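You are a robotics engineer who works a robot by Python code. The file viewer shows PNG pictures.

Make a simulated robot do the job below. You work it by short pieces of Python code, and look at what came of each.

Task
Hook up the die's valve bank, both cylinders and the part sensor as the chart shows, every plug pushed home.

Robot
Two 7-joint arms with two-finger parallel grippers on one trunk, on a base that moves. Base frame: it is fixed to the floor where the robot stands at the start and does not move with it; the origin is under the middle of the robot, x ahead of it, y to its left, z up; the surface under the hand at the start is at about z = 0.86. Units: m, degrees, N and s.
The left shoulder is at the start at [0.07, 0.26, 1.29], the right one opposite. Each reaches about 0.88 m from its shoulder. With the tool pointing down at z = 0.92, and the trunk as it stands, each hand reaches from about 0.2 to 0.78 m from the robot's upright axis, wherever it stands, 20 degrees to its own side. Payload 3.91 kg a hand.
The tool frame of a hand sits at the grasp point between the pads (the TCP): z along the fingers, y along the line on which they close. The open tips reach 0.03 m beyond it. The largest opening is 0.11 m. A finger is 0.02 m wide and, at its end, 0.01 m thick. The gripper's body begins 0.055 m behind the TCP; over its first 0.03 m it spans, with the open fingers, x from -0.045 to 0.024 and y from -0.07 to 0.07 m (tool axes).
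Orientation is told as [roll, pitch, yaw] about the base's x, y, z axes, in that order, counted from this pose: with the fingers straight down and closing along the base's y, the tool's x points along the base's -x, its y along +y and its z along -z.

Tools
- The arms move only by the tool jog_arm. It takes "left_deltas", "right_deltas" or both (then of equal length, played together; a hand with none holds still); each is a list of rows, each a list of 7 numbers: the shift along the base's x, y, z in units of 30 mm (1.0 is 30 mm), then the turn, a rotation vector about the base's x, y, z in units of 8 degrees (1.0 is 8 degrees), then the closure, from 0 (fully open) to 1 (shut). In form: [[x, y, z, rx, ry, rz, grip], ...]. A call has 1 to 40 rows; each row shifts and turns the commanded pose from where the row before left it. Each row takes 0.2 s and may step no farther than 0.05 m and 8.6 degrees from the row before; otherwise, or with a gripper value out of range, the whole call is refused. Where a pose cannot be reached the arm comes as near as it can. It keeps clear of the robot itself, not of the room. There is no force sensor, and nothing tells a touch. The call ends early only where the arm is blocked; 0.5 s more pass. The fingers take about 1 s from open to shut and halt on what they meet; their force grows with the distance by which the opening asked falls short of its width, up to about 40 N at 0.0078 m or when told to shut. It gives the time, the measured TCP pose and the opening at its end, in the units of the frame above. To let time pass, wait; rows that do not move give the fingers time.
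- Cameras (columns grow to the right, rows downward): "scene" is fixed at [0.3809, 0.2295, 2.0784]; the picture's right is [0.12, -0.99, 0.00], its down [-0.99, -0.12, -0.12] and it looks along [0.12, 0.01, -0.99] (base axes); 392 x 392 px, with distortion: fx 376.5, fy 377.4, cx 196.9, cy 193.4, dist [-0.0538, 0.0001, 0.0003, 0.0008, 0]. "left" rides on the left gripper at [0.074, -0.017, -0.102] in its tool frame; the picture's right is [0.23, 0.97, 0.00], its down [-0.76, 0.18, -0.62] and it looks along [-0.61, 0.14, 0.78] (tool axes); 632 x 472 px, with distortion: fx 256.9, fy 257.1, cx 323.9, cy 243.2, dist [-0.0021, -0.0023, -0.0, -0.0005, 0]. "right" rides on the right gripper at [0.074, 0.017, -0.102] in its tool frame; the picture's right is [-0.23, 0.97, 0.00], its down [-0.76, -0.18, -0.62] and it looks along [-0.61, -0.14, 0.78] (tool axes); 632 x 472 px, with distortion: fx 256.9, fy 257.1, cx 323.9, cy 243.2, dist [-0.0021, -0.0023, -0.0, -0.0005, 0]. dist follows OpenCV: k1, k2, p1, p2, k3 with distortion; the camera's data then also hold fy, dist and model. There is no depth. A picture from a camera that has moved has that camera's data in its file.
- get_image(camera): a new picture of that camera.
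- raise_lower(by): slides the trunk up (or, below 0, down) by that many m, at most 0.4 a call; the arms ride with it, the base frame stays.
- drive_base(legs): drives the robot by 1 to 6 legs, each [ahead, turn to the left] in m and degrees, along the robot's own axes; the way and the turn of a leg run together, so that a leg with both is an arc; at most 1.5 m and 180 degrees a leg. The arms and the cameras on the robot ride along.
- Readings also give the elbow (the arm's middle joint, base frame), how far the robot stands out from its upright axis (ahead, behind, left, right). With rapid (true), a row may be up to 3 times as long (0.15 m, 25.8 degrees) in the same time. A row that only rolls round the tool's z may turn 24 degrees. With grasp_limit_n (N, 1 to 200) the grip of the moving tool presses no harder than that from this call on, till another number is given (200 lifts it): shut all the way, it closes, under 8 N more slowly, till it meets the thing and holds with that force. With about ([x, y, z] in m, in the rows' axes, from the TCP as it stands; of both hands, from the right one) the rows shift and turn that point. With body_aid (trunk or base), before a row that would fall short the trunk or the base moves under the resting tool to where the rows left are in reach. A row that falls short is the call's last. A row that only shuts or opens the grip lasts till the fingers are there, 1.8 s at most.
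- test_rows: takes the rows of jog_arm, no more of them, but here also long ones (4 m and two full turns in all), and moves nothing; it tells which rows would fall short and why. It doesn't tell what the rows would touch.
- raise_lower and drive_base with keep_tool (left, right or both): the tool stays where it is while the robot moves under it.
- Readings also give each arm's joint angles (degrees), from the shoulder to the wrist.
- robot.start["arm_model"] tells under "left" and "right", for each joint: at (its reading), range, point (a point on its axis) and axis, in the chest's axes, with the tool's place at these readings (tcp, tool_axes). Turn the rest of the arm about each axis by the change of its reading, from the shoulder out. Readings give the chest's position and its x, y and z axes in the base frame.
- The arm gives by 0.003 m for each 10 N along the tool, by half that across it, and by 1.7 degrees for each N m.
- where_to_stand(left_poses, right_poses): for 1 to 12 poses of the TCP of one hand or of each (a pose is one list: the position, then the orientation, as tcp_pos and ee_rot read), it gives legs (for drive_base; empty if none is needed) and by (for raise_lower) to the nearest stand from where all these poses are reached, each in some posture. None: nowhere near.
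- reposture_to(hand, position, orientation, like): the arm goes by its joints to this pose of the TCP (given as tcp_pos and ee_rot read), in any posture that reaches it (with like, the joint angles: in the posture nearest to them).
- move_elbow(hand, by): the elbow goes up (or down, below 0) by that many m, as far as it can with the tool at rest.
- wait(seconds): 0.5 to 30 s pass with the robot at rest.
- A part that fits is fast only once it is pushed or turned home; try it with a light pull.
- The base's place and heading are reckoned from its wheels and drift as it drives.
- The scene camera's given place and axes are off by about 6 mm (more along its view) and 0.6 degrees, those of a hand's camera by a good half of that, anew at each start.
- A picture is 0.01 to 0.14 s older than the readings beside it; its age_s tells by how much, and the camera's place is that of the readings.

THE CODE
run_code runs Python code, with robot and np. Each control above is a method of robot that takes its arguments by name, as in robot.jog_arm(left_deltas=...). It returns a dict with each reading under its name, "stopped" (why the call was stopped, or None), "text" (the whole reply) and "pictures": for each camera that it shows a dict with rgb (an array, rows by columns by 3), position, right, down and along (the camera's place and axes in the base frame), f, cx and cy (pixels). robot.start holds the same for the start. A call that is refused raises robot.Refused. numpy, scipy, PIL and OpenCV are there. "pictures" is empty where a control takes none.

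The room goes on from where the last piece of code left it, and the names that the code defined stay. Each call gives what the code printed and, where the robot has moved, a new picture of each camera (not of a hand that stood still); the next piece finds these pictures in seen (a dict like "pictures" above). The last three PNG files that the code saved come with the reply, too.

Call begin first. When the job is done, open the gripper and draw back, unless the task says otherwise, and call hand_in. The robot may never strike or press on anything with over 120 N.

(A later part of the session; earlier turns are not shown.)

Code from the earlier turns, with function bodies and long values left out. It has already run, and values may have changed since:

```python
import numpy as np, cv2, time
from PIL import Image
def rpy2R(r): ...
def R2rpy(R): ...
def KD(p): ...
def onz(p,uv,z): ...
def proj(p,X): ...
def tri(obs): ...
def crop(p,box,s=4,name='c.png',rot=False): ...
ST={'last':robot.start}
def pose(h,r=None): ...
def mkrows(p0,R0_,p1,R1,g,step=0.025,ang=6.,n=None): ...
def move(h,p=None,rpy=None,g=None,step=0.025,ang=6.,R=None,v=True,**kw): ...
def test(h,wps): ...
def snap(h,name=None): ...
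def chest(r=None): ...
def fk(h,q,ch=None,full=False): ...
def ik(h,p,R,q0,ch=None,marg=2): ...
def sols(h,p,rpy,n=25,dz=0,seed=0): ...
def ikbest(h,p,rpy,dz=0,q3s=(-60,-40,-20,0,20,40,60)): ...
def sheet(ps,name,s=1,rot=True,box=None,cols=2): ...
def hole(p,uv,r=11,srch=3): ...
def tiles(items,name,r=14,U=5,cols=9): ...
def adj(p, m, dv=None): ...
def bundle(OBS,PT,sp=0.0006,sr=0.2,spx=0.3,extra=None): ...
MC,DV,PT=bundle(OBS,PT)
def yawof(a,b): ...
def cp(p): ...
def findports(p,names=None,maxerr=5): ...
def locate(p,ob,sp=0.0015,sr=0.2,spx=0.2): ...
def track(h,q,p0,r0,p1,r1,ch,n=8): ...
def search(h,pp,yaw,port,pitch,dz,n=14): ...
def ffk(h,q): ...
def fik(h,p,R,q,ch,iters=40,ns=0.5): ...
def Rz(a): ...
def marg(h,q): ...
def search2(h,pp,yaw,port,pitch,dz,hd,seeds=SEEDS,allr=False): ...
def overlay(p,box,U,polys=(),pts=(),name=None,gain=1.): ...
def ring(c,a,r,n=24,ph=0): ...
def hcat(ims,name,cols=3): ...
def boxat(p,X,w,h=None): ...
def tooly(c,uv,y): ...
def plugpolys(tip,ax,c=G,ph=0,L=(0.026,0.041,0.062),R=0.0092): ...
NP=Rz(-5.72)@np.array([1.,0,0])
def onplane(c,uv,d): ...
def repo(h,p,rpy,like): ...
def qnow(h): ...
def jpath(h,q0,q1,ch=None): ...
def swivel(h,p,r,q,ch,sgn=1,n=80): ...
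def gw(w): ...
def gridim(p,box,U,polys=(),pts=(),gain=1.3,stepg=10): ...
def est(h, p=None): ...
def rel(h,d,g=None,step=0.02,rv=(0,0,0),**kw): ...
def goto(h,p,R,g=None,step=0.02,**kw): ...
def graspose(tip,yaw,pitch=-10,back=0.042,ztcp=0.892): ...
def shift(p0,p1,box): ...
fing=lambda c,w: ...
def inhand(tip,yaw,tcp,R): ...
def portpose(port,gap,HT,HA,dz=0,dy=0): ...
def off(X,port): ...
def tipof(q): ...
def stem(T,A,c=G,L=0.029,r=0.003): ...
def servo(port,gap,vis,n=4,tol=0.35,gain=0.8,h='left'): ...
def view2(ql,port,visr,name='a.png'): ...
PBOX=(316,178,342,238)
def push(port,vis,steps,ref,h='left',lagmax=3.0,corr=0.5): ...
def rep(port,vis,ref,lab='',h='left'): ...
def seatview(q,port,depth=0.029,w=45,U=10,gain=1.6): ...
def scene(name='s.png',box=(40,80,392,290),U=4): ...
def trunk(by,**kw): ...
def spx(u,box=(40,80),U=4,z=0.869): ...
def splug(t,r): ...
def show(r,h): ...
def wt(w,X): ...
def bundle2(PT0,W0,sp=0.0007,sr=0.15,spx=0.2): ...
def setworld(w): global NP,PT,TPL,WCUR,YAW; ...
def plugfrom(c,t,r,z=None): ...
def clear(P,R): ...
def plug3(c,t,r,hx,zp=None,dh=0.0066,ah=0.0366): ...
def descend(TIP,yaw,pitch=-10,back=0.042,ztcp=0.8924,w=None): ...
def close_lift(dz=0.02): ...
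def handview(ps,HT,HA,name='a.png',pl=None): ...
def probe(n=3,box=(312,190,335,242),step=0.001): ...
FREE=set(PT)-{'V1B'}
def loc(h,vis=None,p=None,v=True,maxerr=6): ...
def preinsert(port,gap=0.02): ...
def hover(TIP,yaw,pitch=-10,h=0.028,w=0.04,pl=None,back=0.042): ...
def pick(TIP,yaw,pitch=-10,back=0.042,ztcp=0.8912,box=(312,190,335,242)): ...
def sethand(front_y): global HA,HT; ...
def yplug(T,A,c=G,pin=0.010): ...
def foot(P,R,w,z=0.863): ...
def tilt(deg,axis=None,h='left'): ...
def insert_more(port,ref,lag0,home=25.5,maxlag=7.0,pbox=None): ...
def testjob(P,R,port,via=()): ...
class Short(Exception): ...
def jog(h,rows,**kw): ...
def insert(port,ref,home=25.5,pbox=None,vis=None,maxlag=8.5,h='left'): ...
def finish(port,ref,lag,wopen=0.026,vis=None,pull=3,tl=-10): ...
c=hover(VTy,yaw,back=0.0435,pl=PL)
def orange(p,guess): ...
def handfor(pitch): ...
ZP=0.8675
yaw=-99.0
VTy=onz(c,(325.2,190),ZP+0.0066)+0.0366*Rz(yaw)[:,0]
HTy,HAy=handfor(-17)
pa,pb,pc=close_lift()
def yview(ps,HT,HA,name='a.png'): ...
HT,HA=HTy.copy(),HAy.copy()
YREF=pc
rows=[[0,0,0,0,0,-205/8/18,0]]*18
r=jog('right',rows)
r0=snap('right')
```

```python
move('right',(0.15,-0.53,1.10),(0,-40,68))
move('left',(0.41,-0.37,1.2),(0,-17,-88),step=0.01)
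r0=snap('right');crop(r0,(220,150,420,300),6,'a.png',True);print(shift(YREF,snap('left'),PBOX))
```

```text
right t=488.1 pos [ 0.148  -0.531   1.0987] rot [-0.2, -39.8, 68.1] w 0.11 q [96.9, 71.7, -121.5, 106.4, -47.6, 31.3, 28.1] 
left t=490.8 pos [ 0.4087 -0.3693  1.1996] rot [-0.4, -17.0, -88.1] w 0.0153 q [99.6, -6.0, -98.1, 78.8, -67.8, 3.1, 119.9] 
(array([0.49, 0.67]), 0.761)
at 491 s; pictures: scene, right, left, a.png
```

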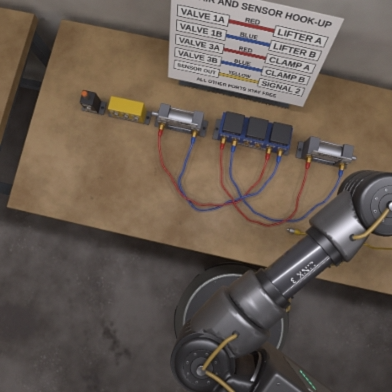

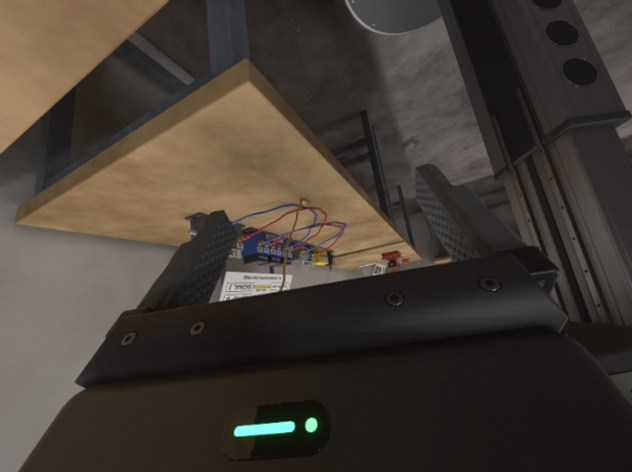

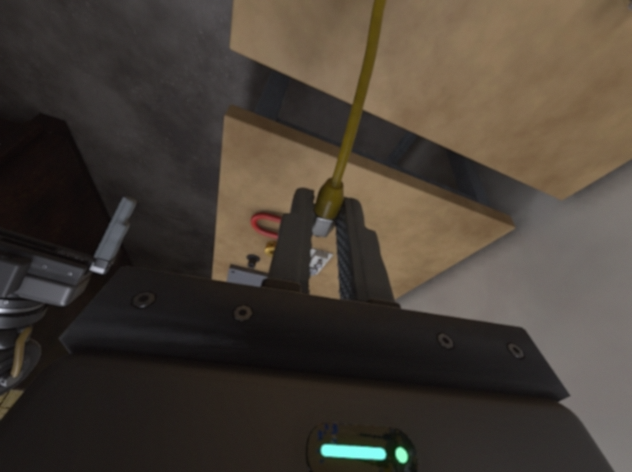

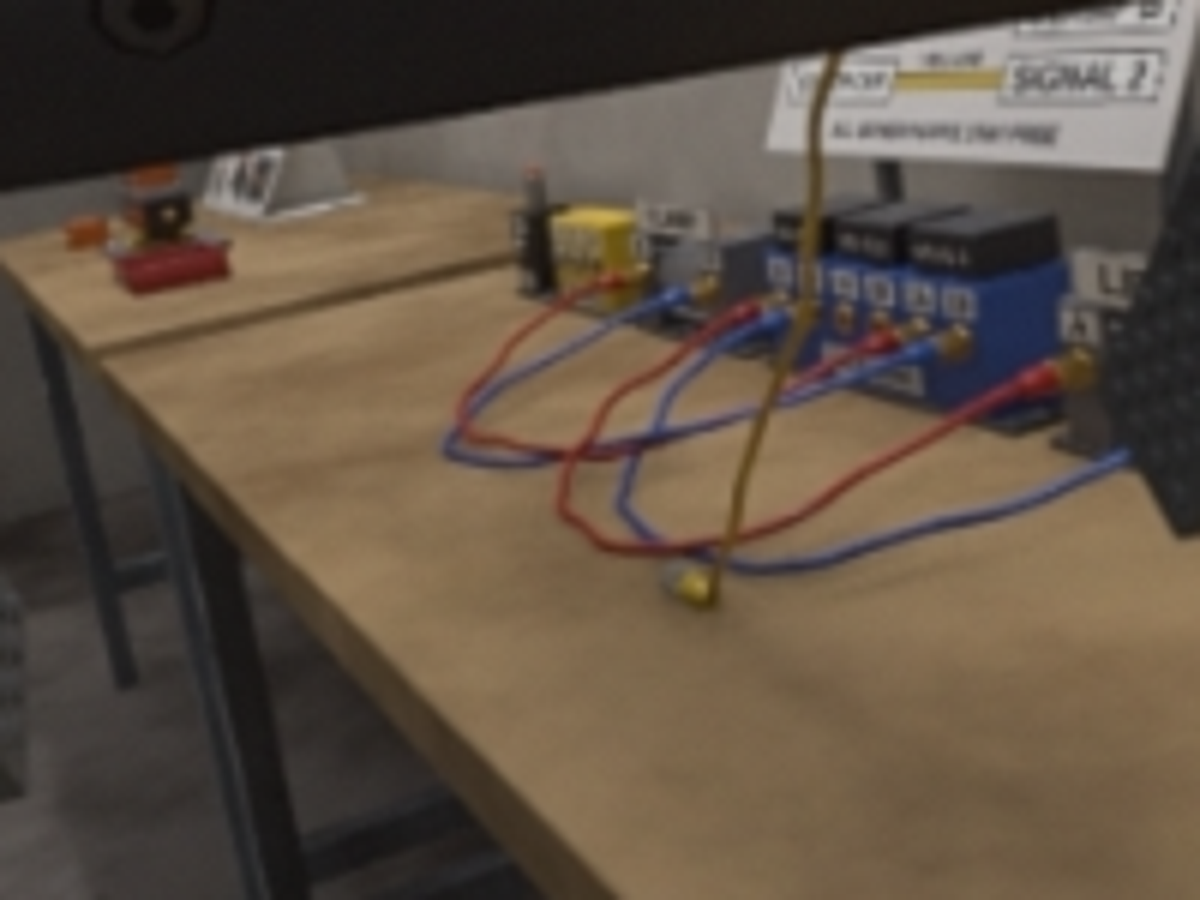

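```python
W1=[((0.45,-0.31,1.32),(0,-40,-82)),((0.52,-0.22,1.40),(0,-58,-70)),((0.64,0.0,1.40),(0,-60,-40)),((0.67,0.22,1.40),(0,-60,0)),((0.60,0.42,1.38),(0,-60,35))]
test('left',W1)
test('left',W1[:3]+[((0.68,0.22,1.40),(0,-65,-10)),((0.62,0.42,1.38),(0,-65,15))])
```

```text
left hand would fall short: row 10, 11, 12, 13 (row 10: joint 5, 7 at its end (1 is at the shoulder); short by 0.037 m and 7.0 degrees; another posture of the arm reaches the last pose; with body_aid the robot looks for a place from which the rows are in reach)
left hand would fall short: row 11, 12, 13 (row 11: joint 1, 5 at its end (1 is at the shoulder); short by 0.06 m and 7.0 degrees; another posture of the arm reaches the last pose; with body_aid the robot looks for a place from which the rows are in reach)
at 491 s; pictures: scene
```

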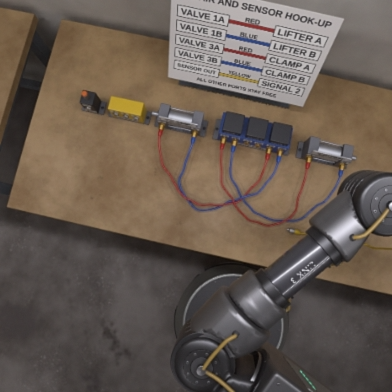

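```python
for p,r_ in W1[:2]: move('left',p,r_,step=0.015,ang=4)
r0=snap('right');crop(r0,(220,150,420,300),6,'a.png',True)
ch=chest()
for p,r_ in [((0.66,0.0,1.40),(0,-65,-35))]:
    q,ok,el=fik('left',np.array(p),rpy2R(r_),qnow('left'),ch,ns=0);print(ok);print(swivel('left',p,r_,q,ch)[::5].round(2))
```

```text
left t=493.3 pos [ 0.4503 -0.3101  1.3208] rot [0.5, -40.1, -82.1] w 0.0153 q [104.2, 16.1, -87.2, 107.7, -62.6, -12.4, 131.7] 
left t=496.2 pos [ 0.521  -0.2195  1.3982] rot [0.1, -57.9, -70.2] w 0.0153 q [106.5, 36.5, -81.6, 123.7, -59.6, -23.2, 137.0] 
True
[[107.    63.38 -81.03 132.18 -72.67 -36.46 148.55   0.52   0.37   1.48]
 [ 93.78  61.34 -62.22 132.17 -82.24 -36.48 148.53   0.53   0.35   1.45]]
at 497 s; pictures: scene, left, a.png
```

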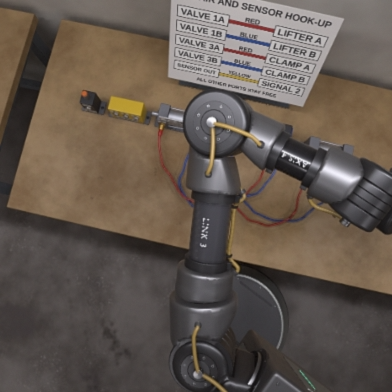

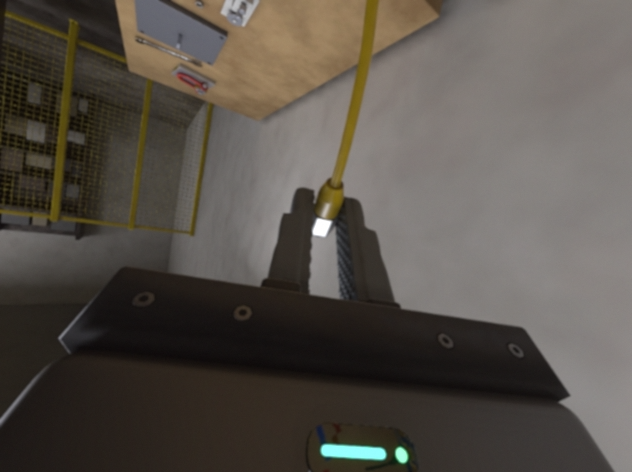

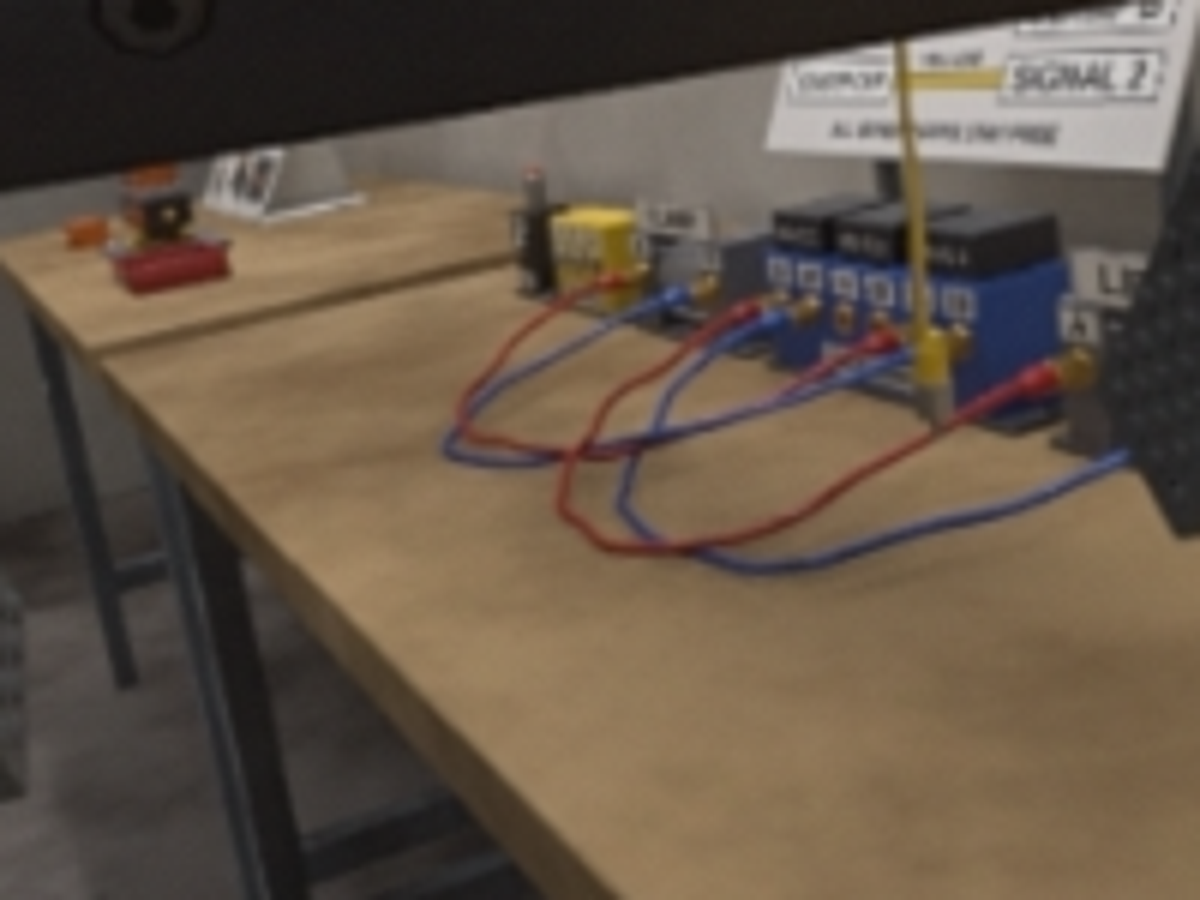

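```python
for p,r_ in [((0.62,-0.16,1.45),(0,-90,-45)),((0.62,-0.16,1.45),(0,-90,-55)),((0.60,-0.2,1.42),(0,-85,-55))]:
    q,ok,el=fik('left',np.array(p),rpy2R(r_),qnow('left'),ch,ns=0);print(p,r_,ok);print(swivel('left',p,r_,q,ch)[::6].round(2))
```

```text
(0.62, -0.16, 1.45) (0, -90, -45) True
[[ 86.87  47.61 -71.93 128.18 -30.74 -64.36 108.71   0.57   0.26   1.41]
 [ 72.42  42.46 -49.88 128.05 -43.34 -64.91 104.63   0.56   0.24   1.35]
 [ 61.21  32.72 -29.11 127.83 -58.22 -65.78 100.09   0.55   0.19   1.29]
 [ 54.86  19.23 -10.38 127.48 -75.53 -67.09  95.51   0.52   0.13   1.24]]
(0.62, -0.16, 1.45) (0, -90, -55) True
[[ 81.99  52.17 -68.56 126.37 -20.66 -48.67  97.42   0.56   0.29   1.39]
 [ 68.06  46.6  -46.55 126.21 -34.06 -49.21  94.69   0.56   0.27   1.34]
 [ 57.77  36.63 -26.02 125.93 -50.11 -50.21  91.59   0.54   0.22   1.28]
 [ 52.59  23.22  -7.74 125.45 -68.59 -51.82  88.43   0.52   0.16   1.23]]
(0.6, -0.2, 1.42) (0, -85, -55) True
[[ 84.72  44.99 -72.83 125.06 -28.15 -54.01 104.88   0.57   0.25   1.4 ]
 [ 70.62  39.86 -51.   124.83 -41.49 -54.91 100.77   0.56   0.22   1.34]
 [ 59.64  30.25 -30.45 124.44 -56.9  -56.38  96.28   0.55   0.18   1.27]
 [ 53.28  17.04 -11.83 123.84 -74.48 -58.58  91.83   0.51   0.11   1.23]]
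at 497 s; pictures: none, as the robot has not moved
```

```python
test('left',[((0.60,-0.19,1.45),(0,-88,-60))])
move('left',(0.60,-0.19,1.45),(0,-88,-60),step=0.015,ang=4)
r=robot.move_elbow(hand='left',by=1.24-ST['last']['left_elbow'][2]);ST['last']=r;show(r,'left');print(r['left_elbow'])
test('left',[((0.66,0.0,1.45),(0,-88,-35)),((0.68,0.2,1.43),(0,-80,0)),((0.62,0.40,1.40),(0,-70,30))])
test('left',[((0.66,0.0,1.45),(0,-88,-40)),((0.68,0.2,1.43),(0,-80,-15)),((0.62,0.40,1.40),(0,-70,15))])
```

```text
every row is in reach
left t=503.1 pos [ 0.5988 -0.1885  1.4514] rot [-3.6, -87.9, -56.5] w 0.0153 q [87.7, 49.2, -73.9, 125.2, -23.0, -45.3, 102.4] 
left t=505.2 pos [ 0.5994 -0.1903  1.4515] rot [-4.3, -87.8, -55.9] w 0.0153 q [55.3, 19.4, -8.7, 123.9, -74.7, -49.6, 92.0] 
[0.5249, 0.1264, 1.2401]
left hand would fall short: row 5, 6, 7, 8 (row 5: joint 3, 4, 7 at its end (1 is at the shoulder); short by 0.066 m and 13.0 degrees; another posture of the arm reaches the last pose; with body_aid the robot looks for a place from which the rows are in reach)
every row is in reach
at 506 s; pictures: scene, left
```

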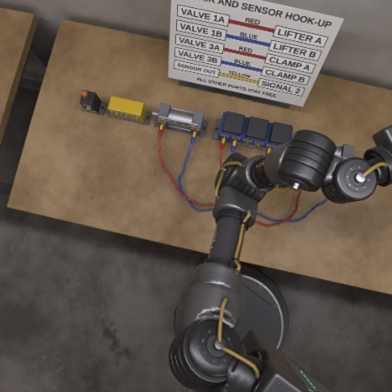

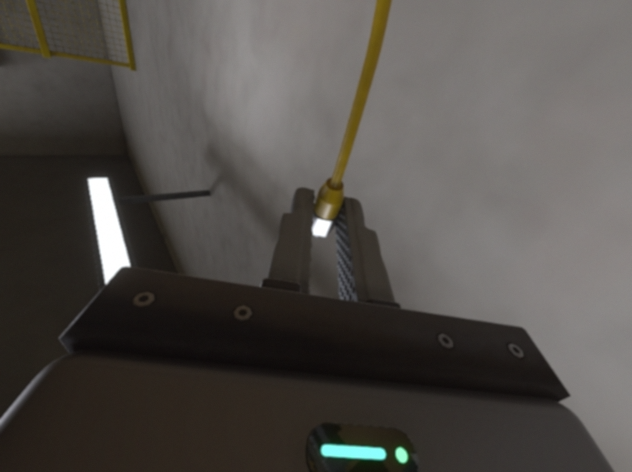

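```python
W2=[((0.65,0.0,1.46),(0,-88,-42)),((0.67,0.2,1.45),(0,-80,-17)),((0.60,0.42,1.42),(0,-70,18))]
r=test('left',W2)
if 'every row' in r['text']:
    for p,r_ in W2: move('left',p,r_,step=0.015,ang=4)
    r=robot.wait(seconds=2);ST['last']=r;print(r['left_elbow'])
    r0=snap('right');crop(r0,(250,170,400,290),8,'a.png',True)
```

```text
every row is in reach
left t=513.3 pos [0.6497 0.0021 1.4586] rot [-5.6, -88.1, -36.5] w 0.0153 q [52.3, 56.9, -10.3, 136.2, -66.4, -44.4, 113.9] 
left t=516.7 pos [0.6712 0.2001 1.4517] rot [0.7, -79.9, -17.6] w 0.0153 q [41.8, 102.2, -20.2, 138.4, -47.9, -42.4, 133.7] 
left t=520.8 pos [0.5971 0.4186 1.4197] rot [0.7, -70.0, 17.7] w 0.0153 q [48.1, 130.8, -43.7, 141.0, -55.1, -42.3, 159.7] 
[0.2181, 0.5244, 1.5891]
at 524 s; pictures: scene, left, a.png
```

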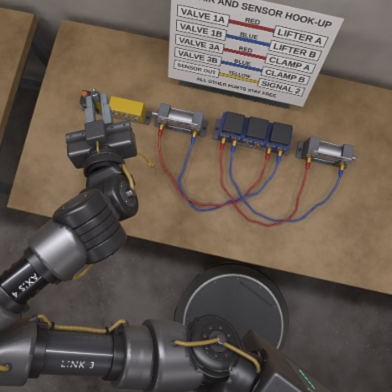

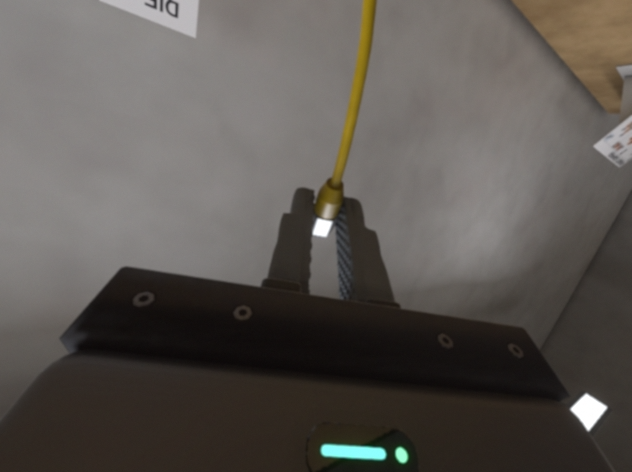

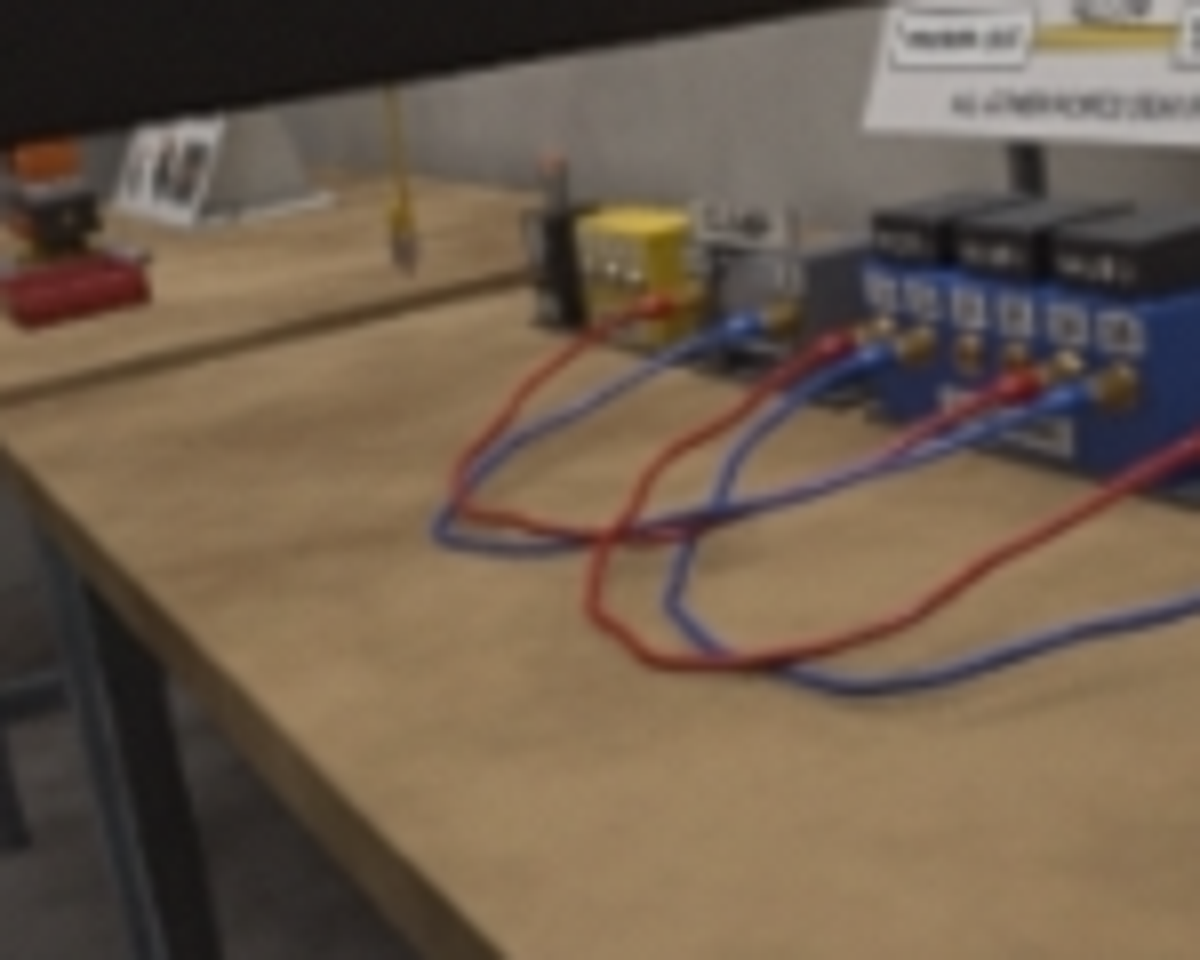

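```python
move('right',(0.15,-0.53,1.24),(0,-40,68))
test('left',[((0.55,0.43,1.41),(0,-55,25))])
test('left',[((0.56,0.43,1.35),(0,-58,22)),((0.56,0.52,1.30),(0,-45,35)),((0.58,0.62,1.22),(0,-30,35))])
```

```text
right t=530.0 pos [ 0.1548 -0.529   1.2398] rot [0.0, -40.1, 67.8] w 0.11 q [117.0, 74.1, -116.0, 112.3, -64.3, 41.2, 37.3] 
every row is in reach
every row is in reach
at 531 s; pictures: scene, right
```

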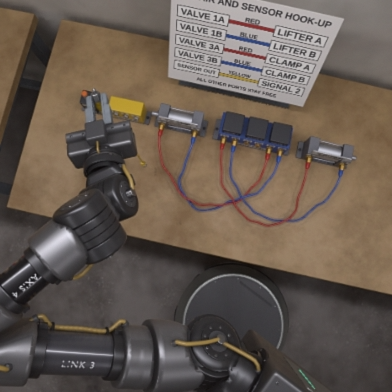

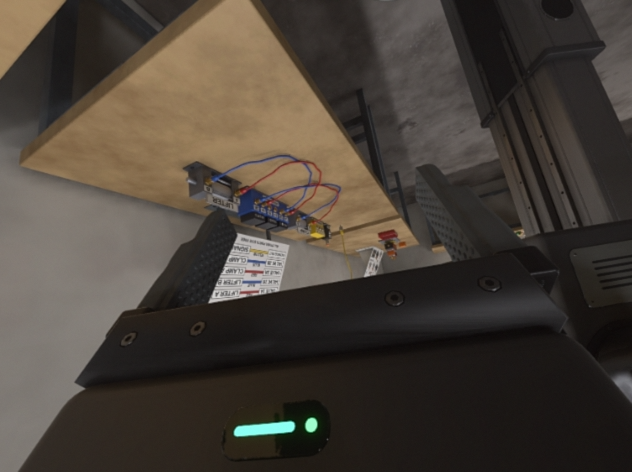

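```python
move('left',(0.55,0.43,1.35),(0,-58,22),step=0.012,ang=3)
r=robot.wait(seconds=3);ST['last']=r
s1=snap('scene');r1=snap('right')
move('left',(0.555,0.50,1.29),(0,-48,33),step=0.012,ang=3)
s2=snap('scene');r2=snap('right')
f=lambda s,b,U,rot=False:(lambda im:im.rotate(180) if rot else im)(Image.fromarray(s['rgb']).crop(b).resize(((b[2]-b[0])*U,(b[3]-b[1])*U),Image.BICUBIC))
hcat([f(s1,(40,90,240,260),4),f(s2,(40,90,240,260),4),f(r1,(270,150,430,280),5,True),f(r2,(270,150,430,280),5,True)],'a.png',2)
```

```text
left t=536.9 pos [0.5545 0.4303 1.3506] rot [0.0, -57.9, 21.7] w 0.0153 q [19.1, 146.9, -65.5, 143.7, -8.4, -42.4, 153.0] 
left t=543.6 pos [0.5511 0.4981 1.2877] rot [0.2, -48.4, 33.3] w 0.0153 q [11.6, 140.7, -69.7, 133.7, -12.1, -35.8, 163.8]
at 544 s; pictures: scene, left, a.png
```

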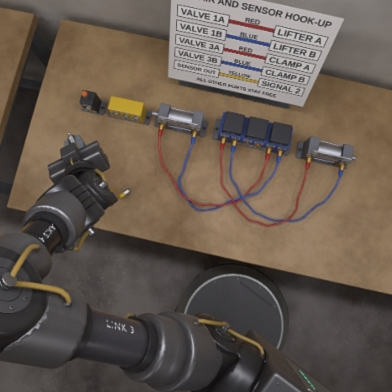

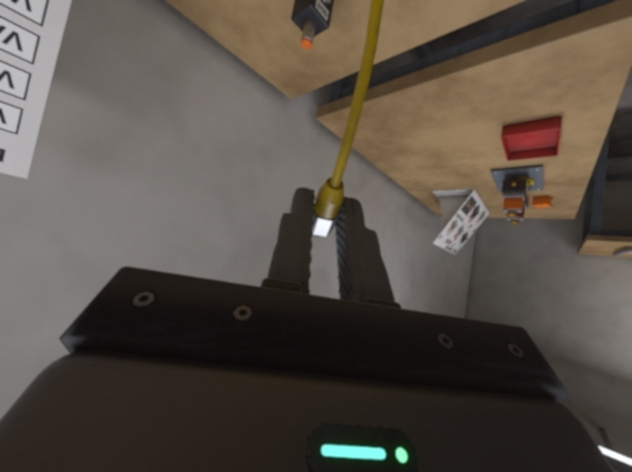

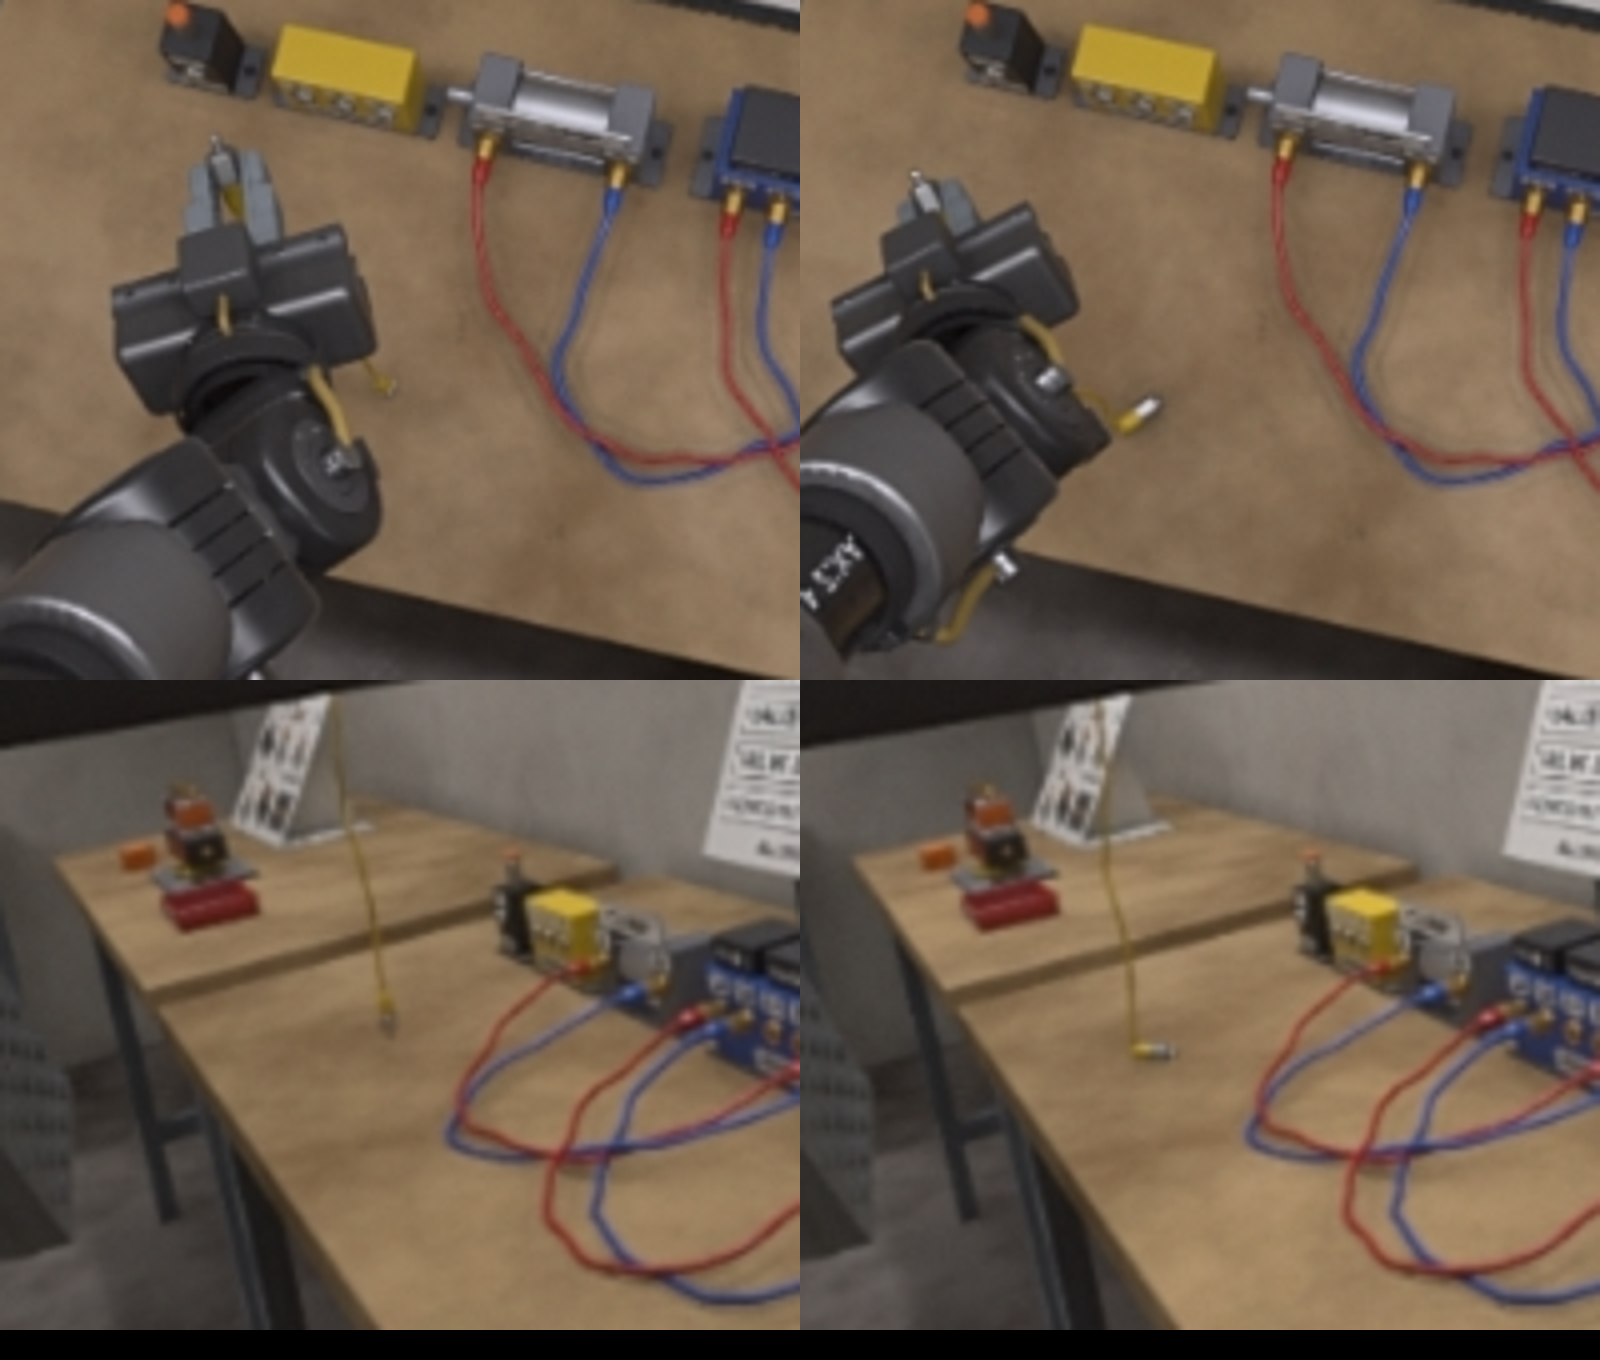

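```python
test('left',[((0.55,0.62,1.24),(0,-35,30))])
move('left',(0.55,0.62,1.24),(0,-35,30),step=0.012,ang=3)
trunk(-0.07)
s1=snap('scene');r1=snap('right')
test('left',[((0.60,0.68,1.13),(0,-25,20))])
move('left',(0.60,0.68,1.13),(0,-25,20),step=0.012,ang=3)
trunk(-0.07)
s2=snap('scene');r2=snap('right')
hcat([f(s1,(0,90,200,260),4),f(s2,(0,90,200,260),4),f(r1,(270,150,430,280),5,True),f(r2,(270,150,430,280),5,True)],'a.png',2)
```

```text
every row is in reach
left t=546.2 pos [0.5499 0.6189 1.2407] rot [-0.1, -34.7, 30.2] w 0.0153 q [20.7, 133.1, -85.7, 107.4, -6.0, -4.3, 146.7] 
left t=547.8 pos [0.551  0.6182 1.1728] rot [-0.1, -34.7, 30.1] w 0.0153 q [20.1, 133.0, -85.7, 107.4, -5.5, -4.3, 146.9] 
chest [-0.0006, 0.0001, 1.3502]
every row is in reach
left t=550.1 pos [0.5994 0.6812 1.1284] rot [-0.4, -25.3, 20.2] w 0.0153 q [17.1, 119.1, -85.1, 78.8, -5.6, 21.0, 137.2] 
left t=551.7 pos [0.6    0.6809 1.0595] rot [-0.4, -25.3, 20.1] w 0.0153 q [15.6, 119.1, -85.1, 78.6, -4.1, 21.1, 138.2] 
chest [0.0013, 0.0006, 1.2793]
at 552 s; pictures: scene, right, left, a.png
```

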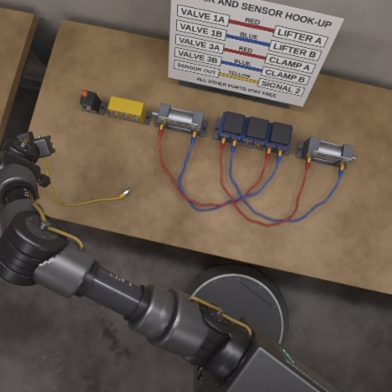

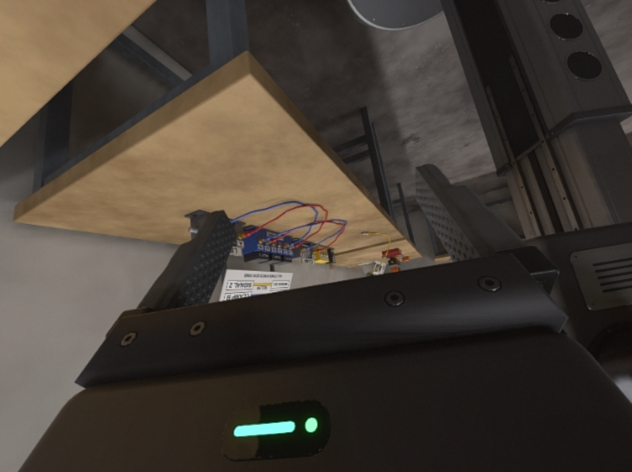

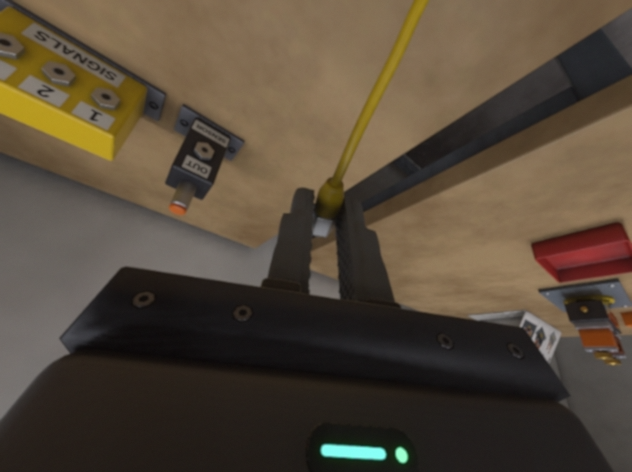

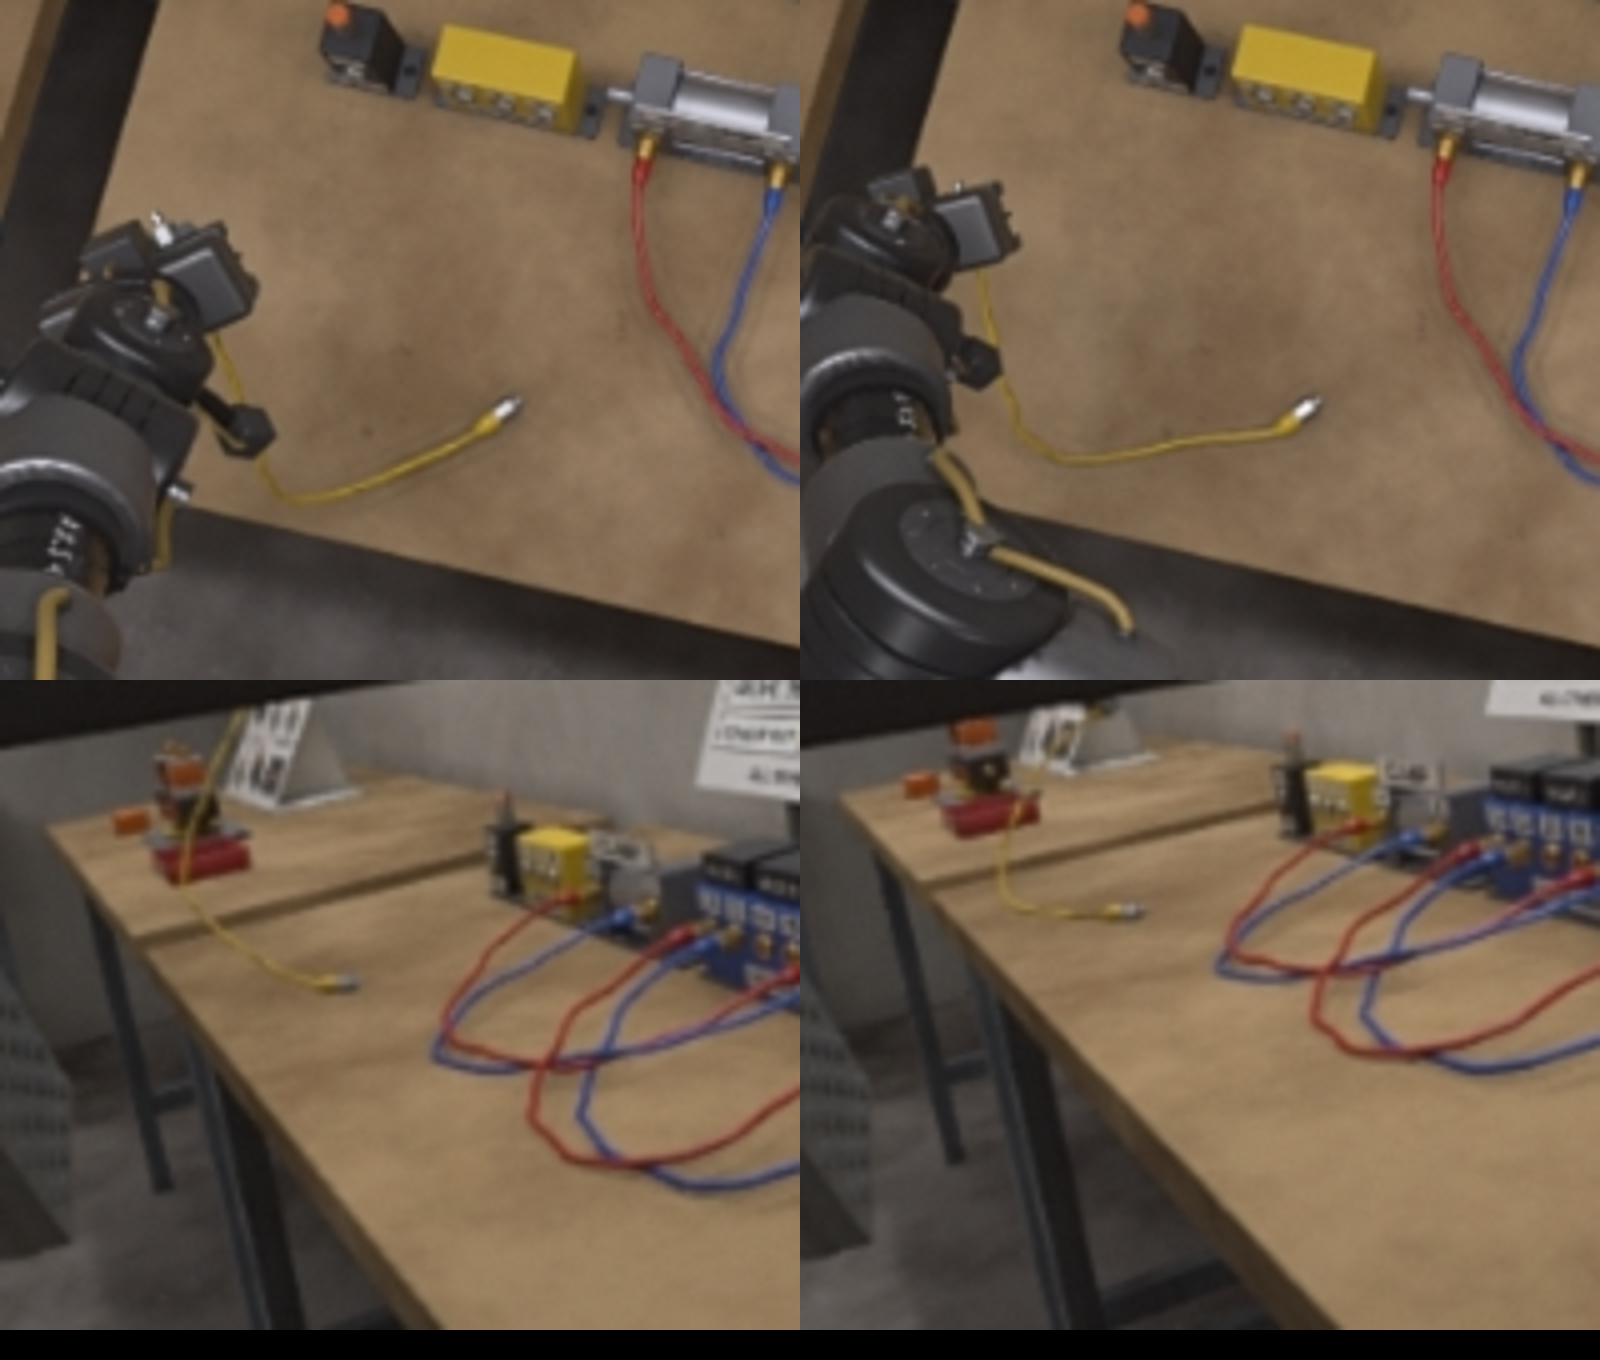

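```python
P1,R1=portpose('OUT',0.002,HT,HA);P2,R2=portpose('OUT',-0.035,HT,HA)
test('left',[((0.66,0.64,0.98),(0,-20,0)),(P1,R2rpy(R1)),(P2,R2rpy(R2))])
move('left',(0.66,0.64,0.98),(0,-20,0),step=0.015,ang=4)
goto('left',P1,R1,step=0.012)
p=snap('left');q=loc('left',['S1','S2','S3','OUT'],p);print(off(tipof(q)[0],'OUT'),R2rpy(q['R']));print('slip',shift(YREF,p,(314,205,336,238)))
def yview2(q,port,name='a.png'):
    T,A=tipof(q);hcat([gridim(cp(YREF),(280,170,370,290),7,yplug(cp(YREF)['tcp']+cp(YREF)['R']@HT,cp(YREF)['R']@HA,pin=0.009),gain=1.4),gridim(q,(280,170,370,290),7,yplug(T,A,pin=0.009),[(PT[port],(255,0,0))],gain=1.4)],name)
yview2(q,'OUT')
```

```text
every row is in reach
left t=553.8 pos [0.6584 0.6388 0.9773] rot [0.1, -20.0, 0.1] w 0.0153 q [2.1, 105.2, -67.8, 64.5, -8.5, 29.6, 120.0] 
left t=555.6 pos [0.7147 0.6117 0.9388] rot [-0.1, -16.6, -7.5] w 0.0153 q [-55.9, 99.6, -6.7, 46.8, -16.4, 38.4, 110.9] 
left loc ['S1', 'S2', 'S3', 'OUT'] dv mm [ 3.9 -2.2 -0.2] deg [-0.12 -0.   -0.29] maxres 0.26
[ 1.89 -0.89  3.43] [ -0.0986 -16.7087  -7.6523]
slip (array([2.93, 0.23]), 0.745)
at 556 s; pictures: scene, left, a.png
```

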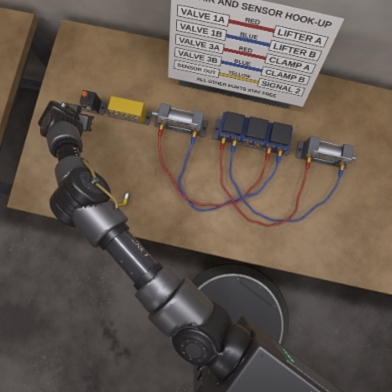

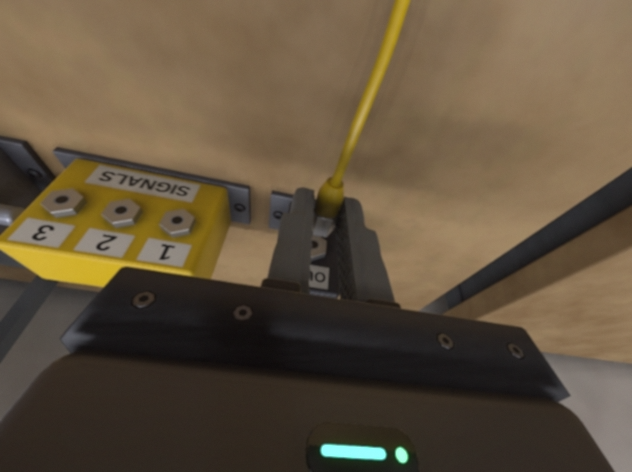

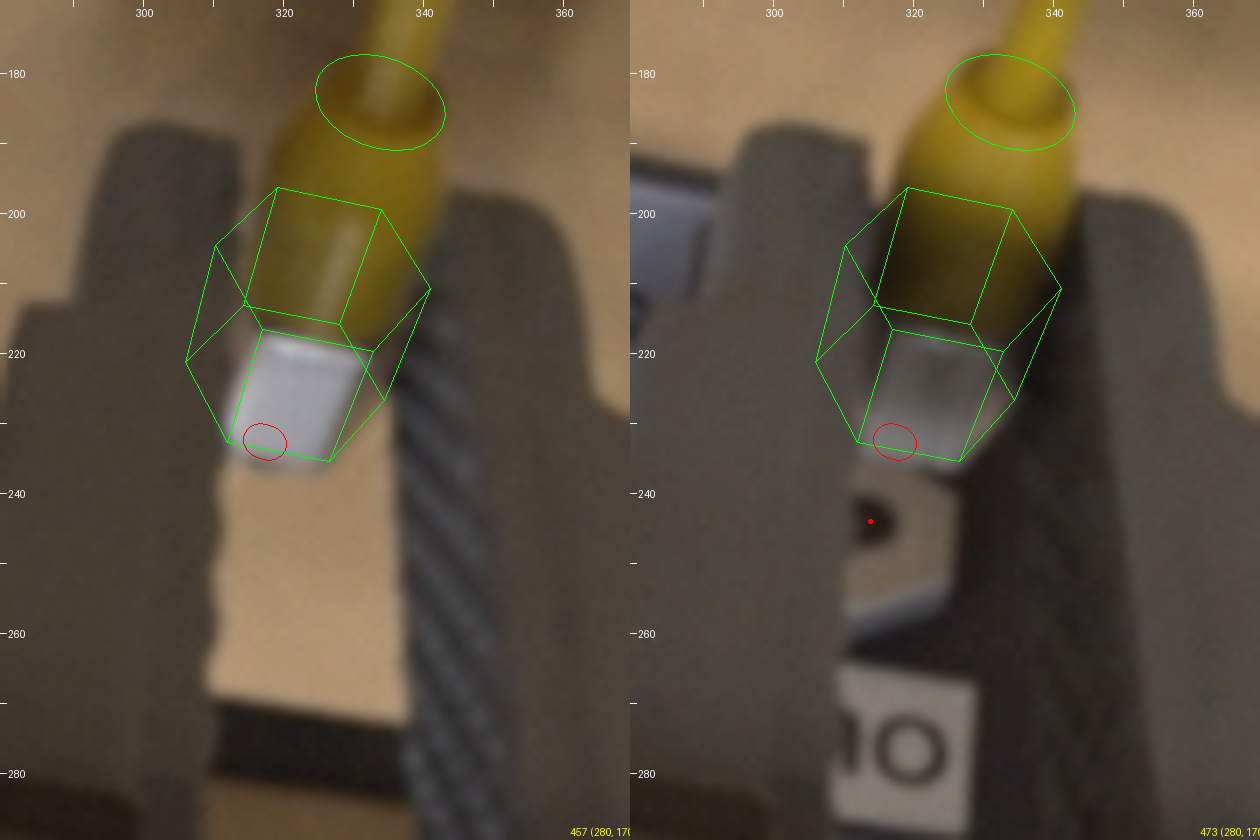

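```python
p=robot.get_image(camera='left')
from PIL import Image
Image.fromarray(p['pictures']['left']['rgb']).resize((1264,944),Image.BICUBIC).save('l.png')
print(p['text'])
```

```text
taken
at 556 s; pictures: l.png
```

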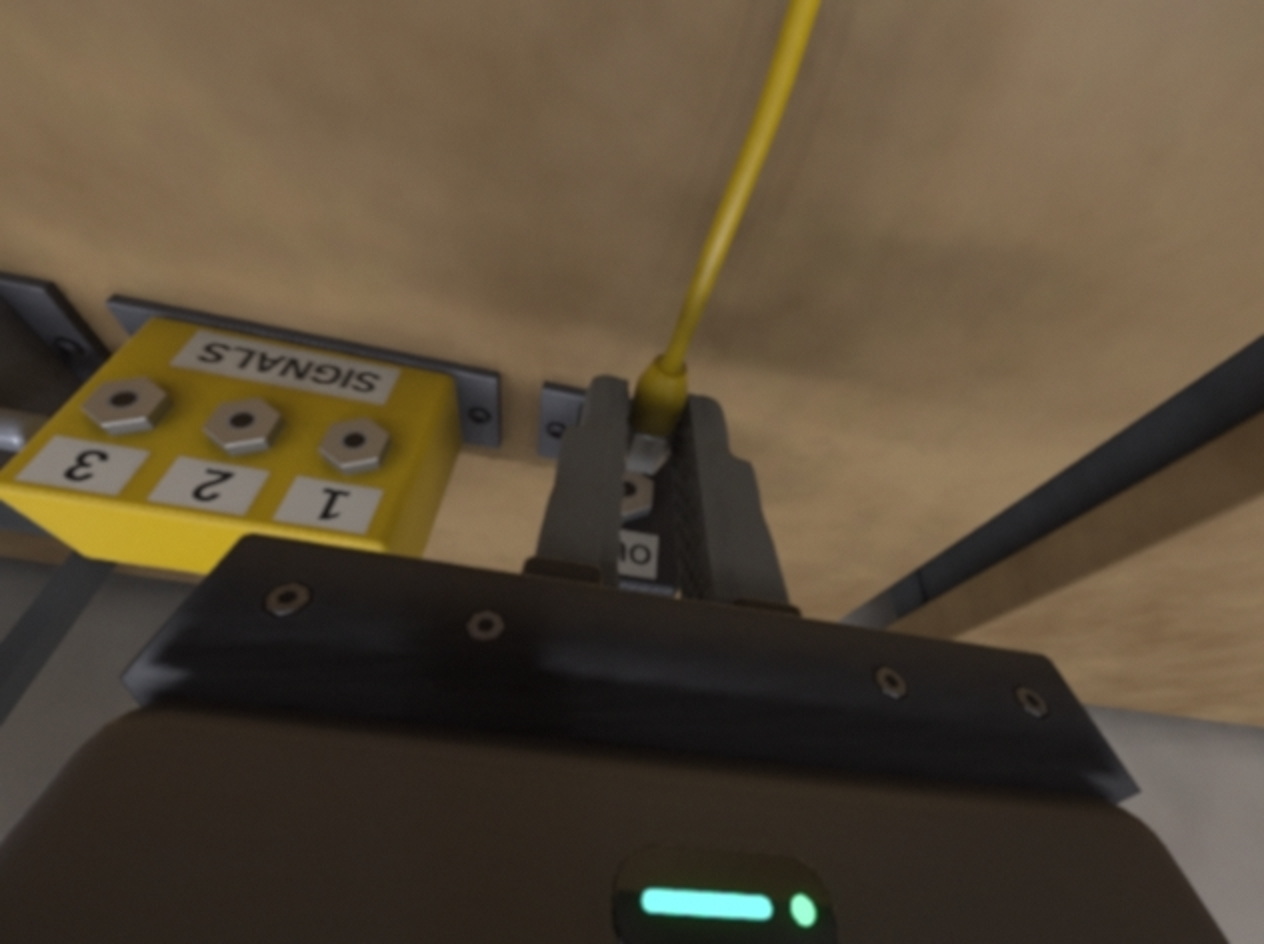

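```python
print(HT,HA,PBOX,FREE)
print({k:v.round(4) for k,v in PT.items()})
p0,R0=pose('left')
r=robot.test_rows(left_deltas=[[0,0,-0.003/0.03,0,0,0,1.0]]+[list(NP*0.005/0.03)+[0,0,0,1.0]]*8);print(r['text'])
```

```text
[-0.0403 -0.0014  0.0369] [-0.9563  0.      0.2924] (316, 178, 342, 238) {'OUT', 'V2A', 'V2B', 'S1', 'S3', 'S2'}
{'CA': array([0.7339, 0.3583, 0.9112]), 'CB': array([0.7204, 0.2515, 0.9109]), 'LA': array([ 0.6742, -0.1171,  0.9105]), 'LB': array([ 0.6605, -0.2239,  0.9106]), 'OUT': array([0.7649, 0.602 , 0.9115]), 'S1': array([0.7535, 0.5119, 0.9114]), 'S2': array([0.7493, 0.4782, 0.9113]), 'S3': array([0.7447, 0.4445, 0.9114]), 'V1A': array([0.7086, 0.1585, 0.9108]), 'V1B': array([0.7041, 0.1228, 0.9108]), 'V2A': array([0.6994, 0.0851, 0.9108]), 'V2B': array([0.6949, 0.0495, 0.9107]), 'V3A': array([0.6903, 0.0118, 0.9107]), 'V3B': array([ 0.6858, -0.0239,  0.9106])}
left hand would fall short: row 4, 5, 6, 7, 8, 9 (row 4: joint 1 at its end (1 is at the shoulder); short by 0.003 m and 0.0 degrees; another posture of the arm reaches the last pose; with body_aid the robot looks for a place from which the rows are in reach)
at 556 s; pictures: scene
```

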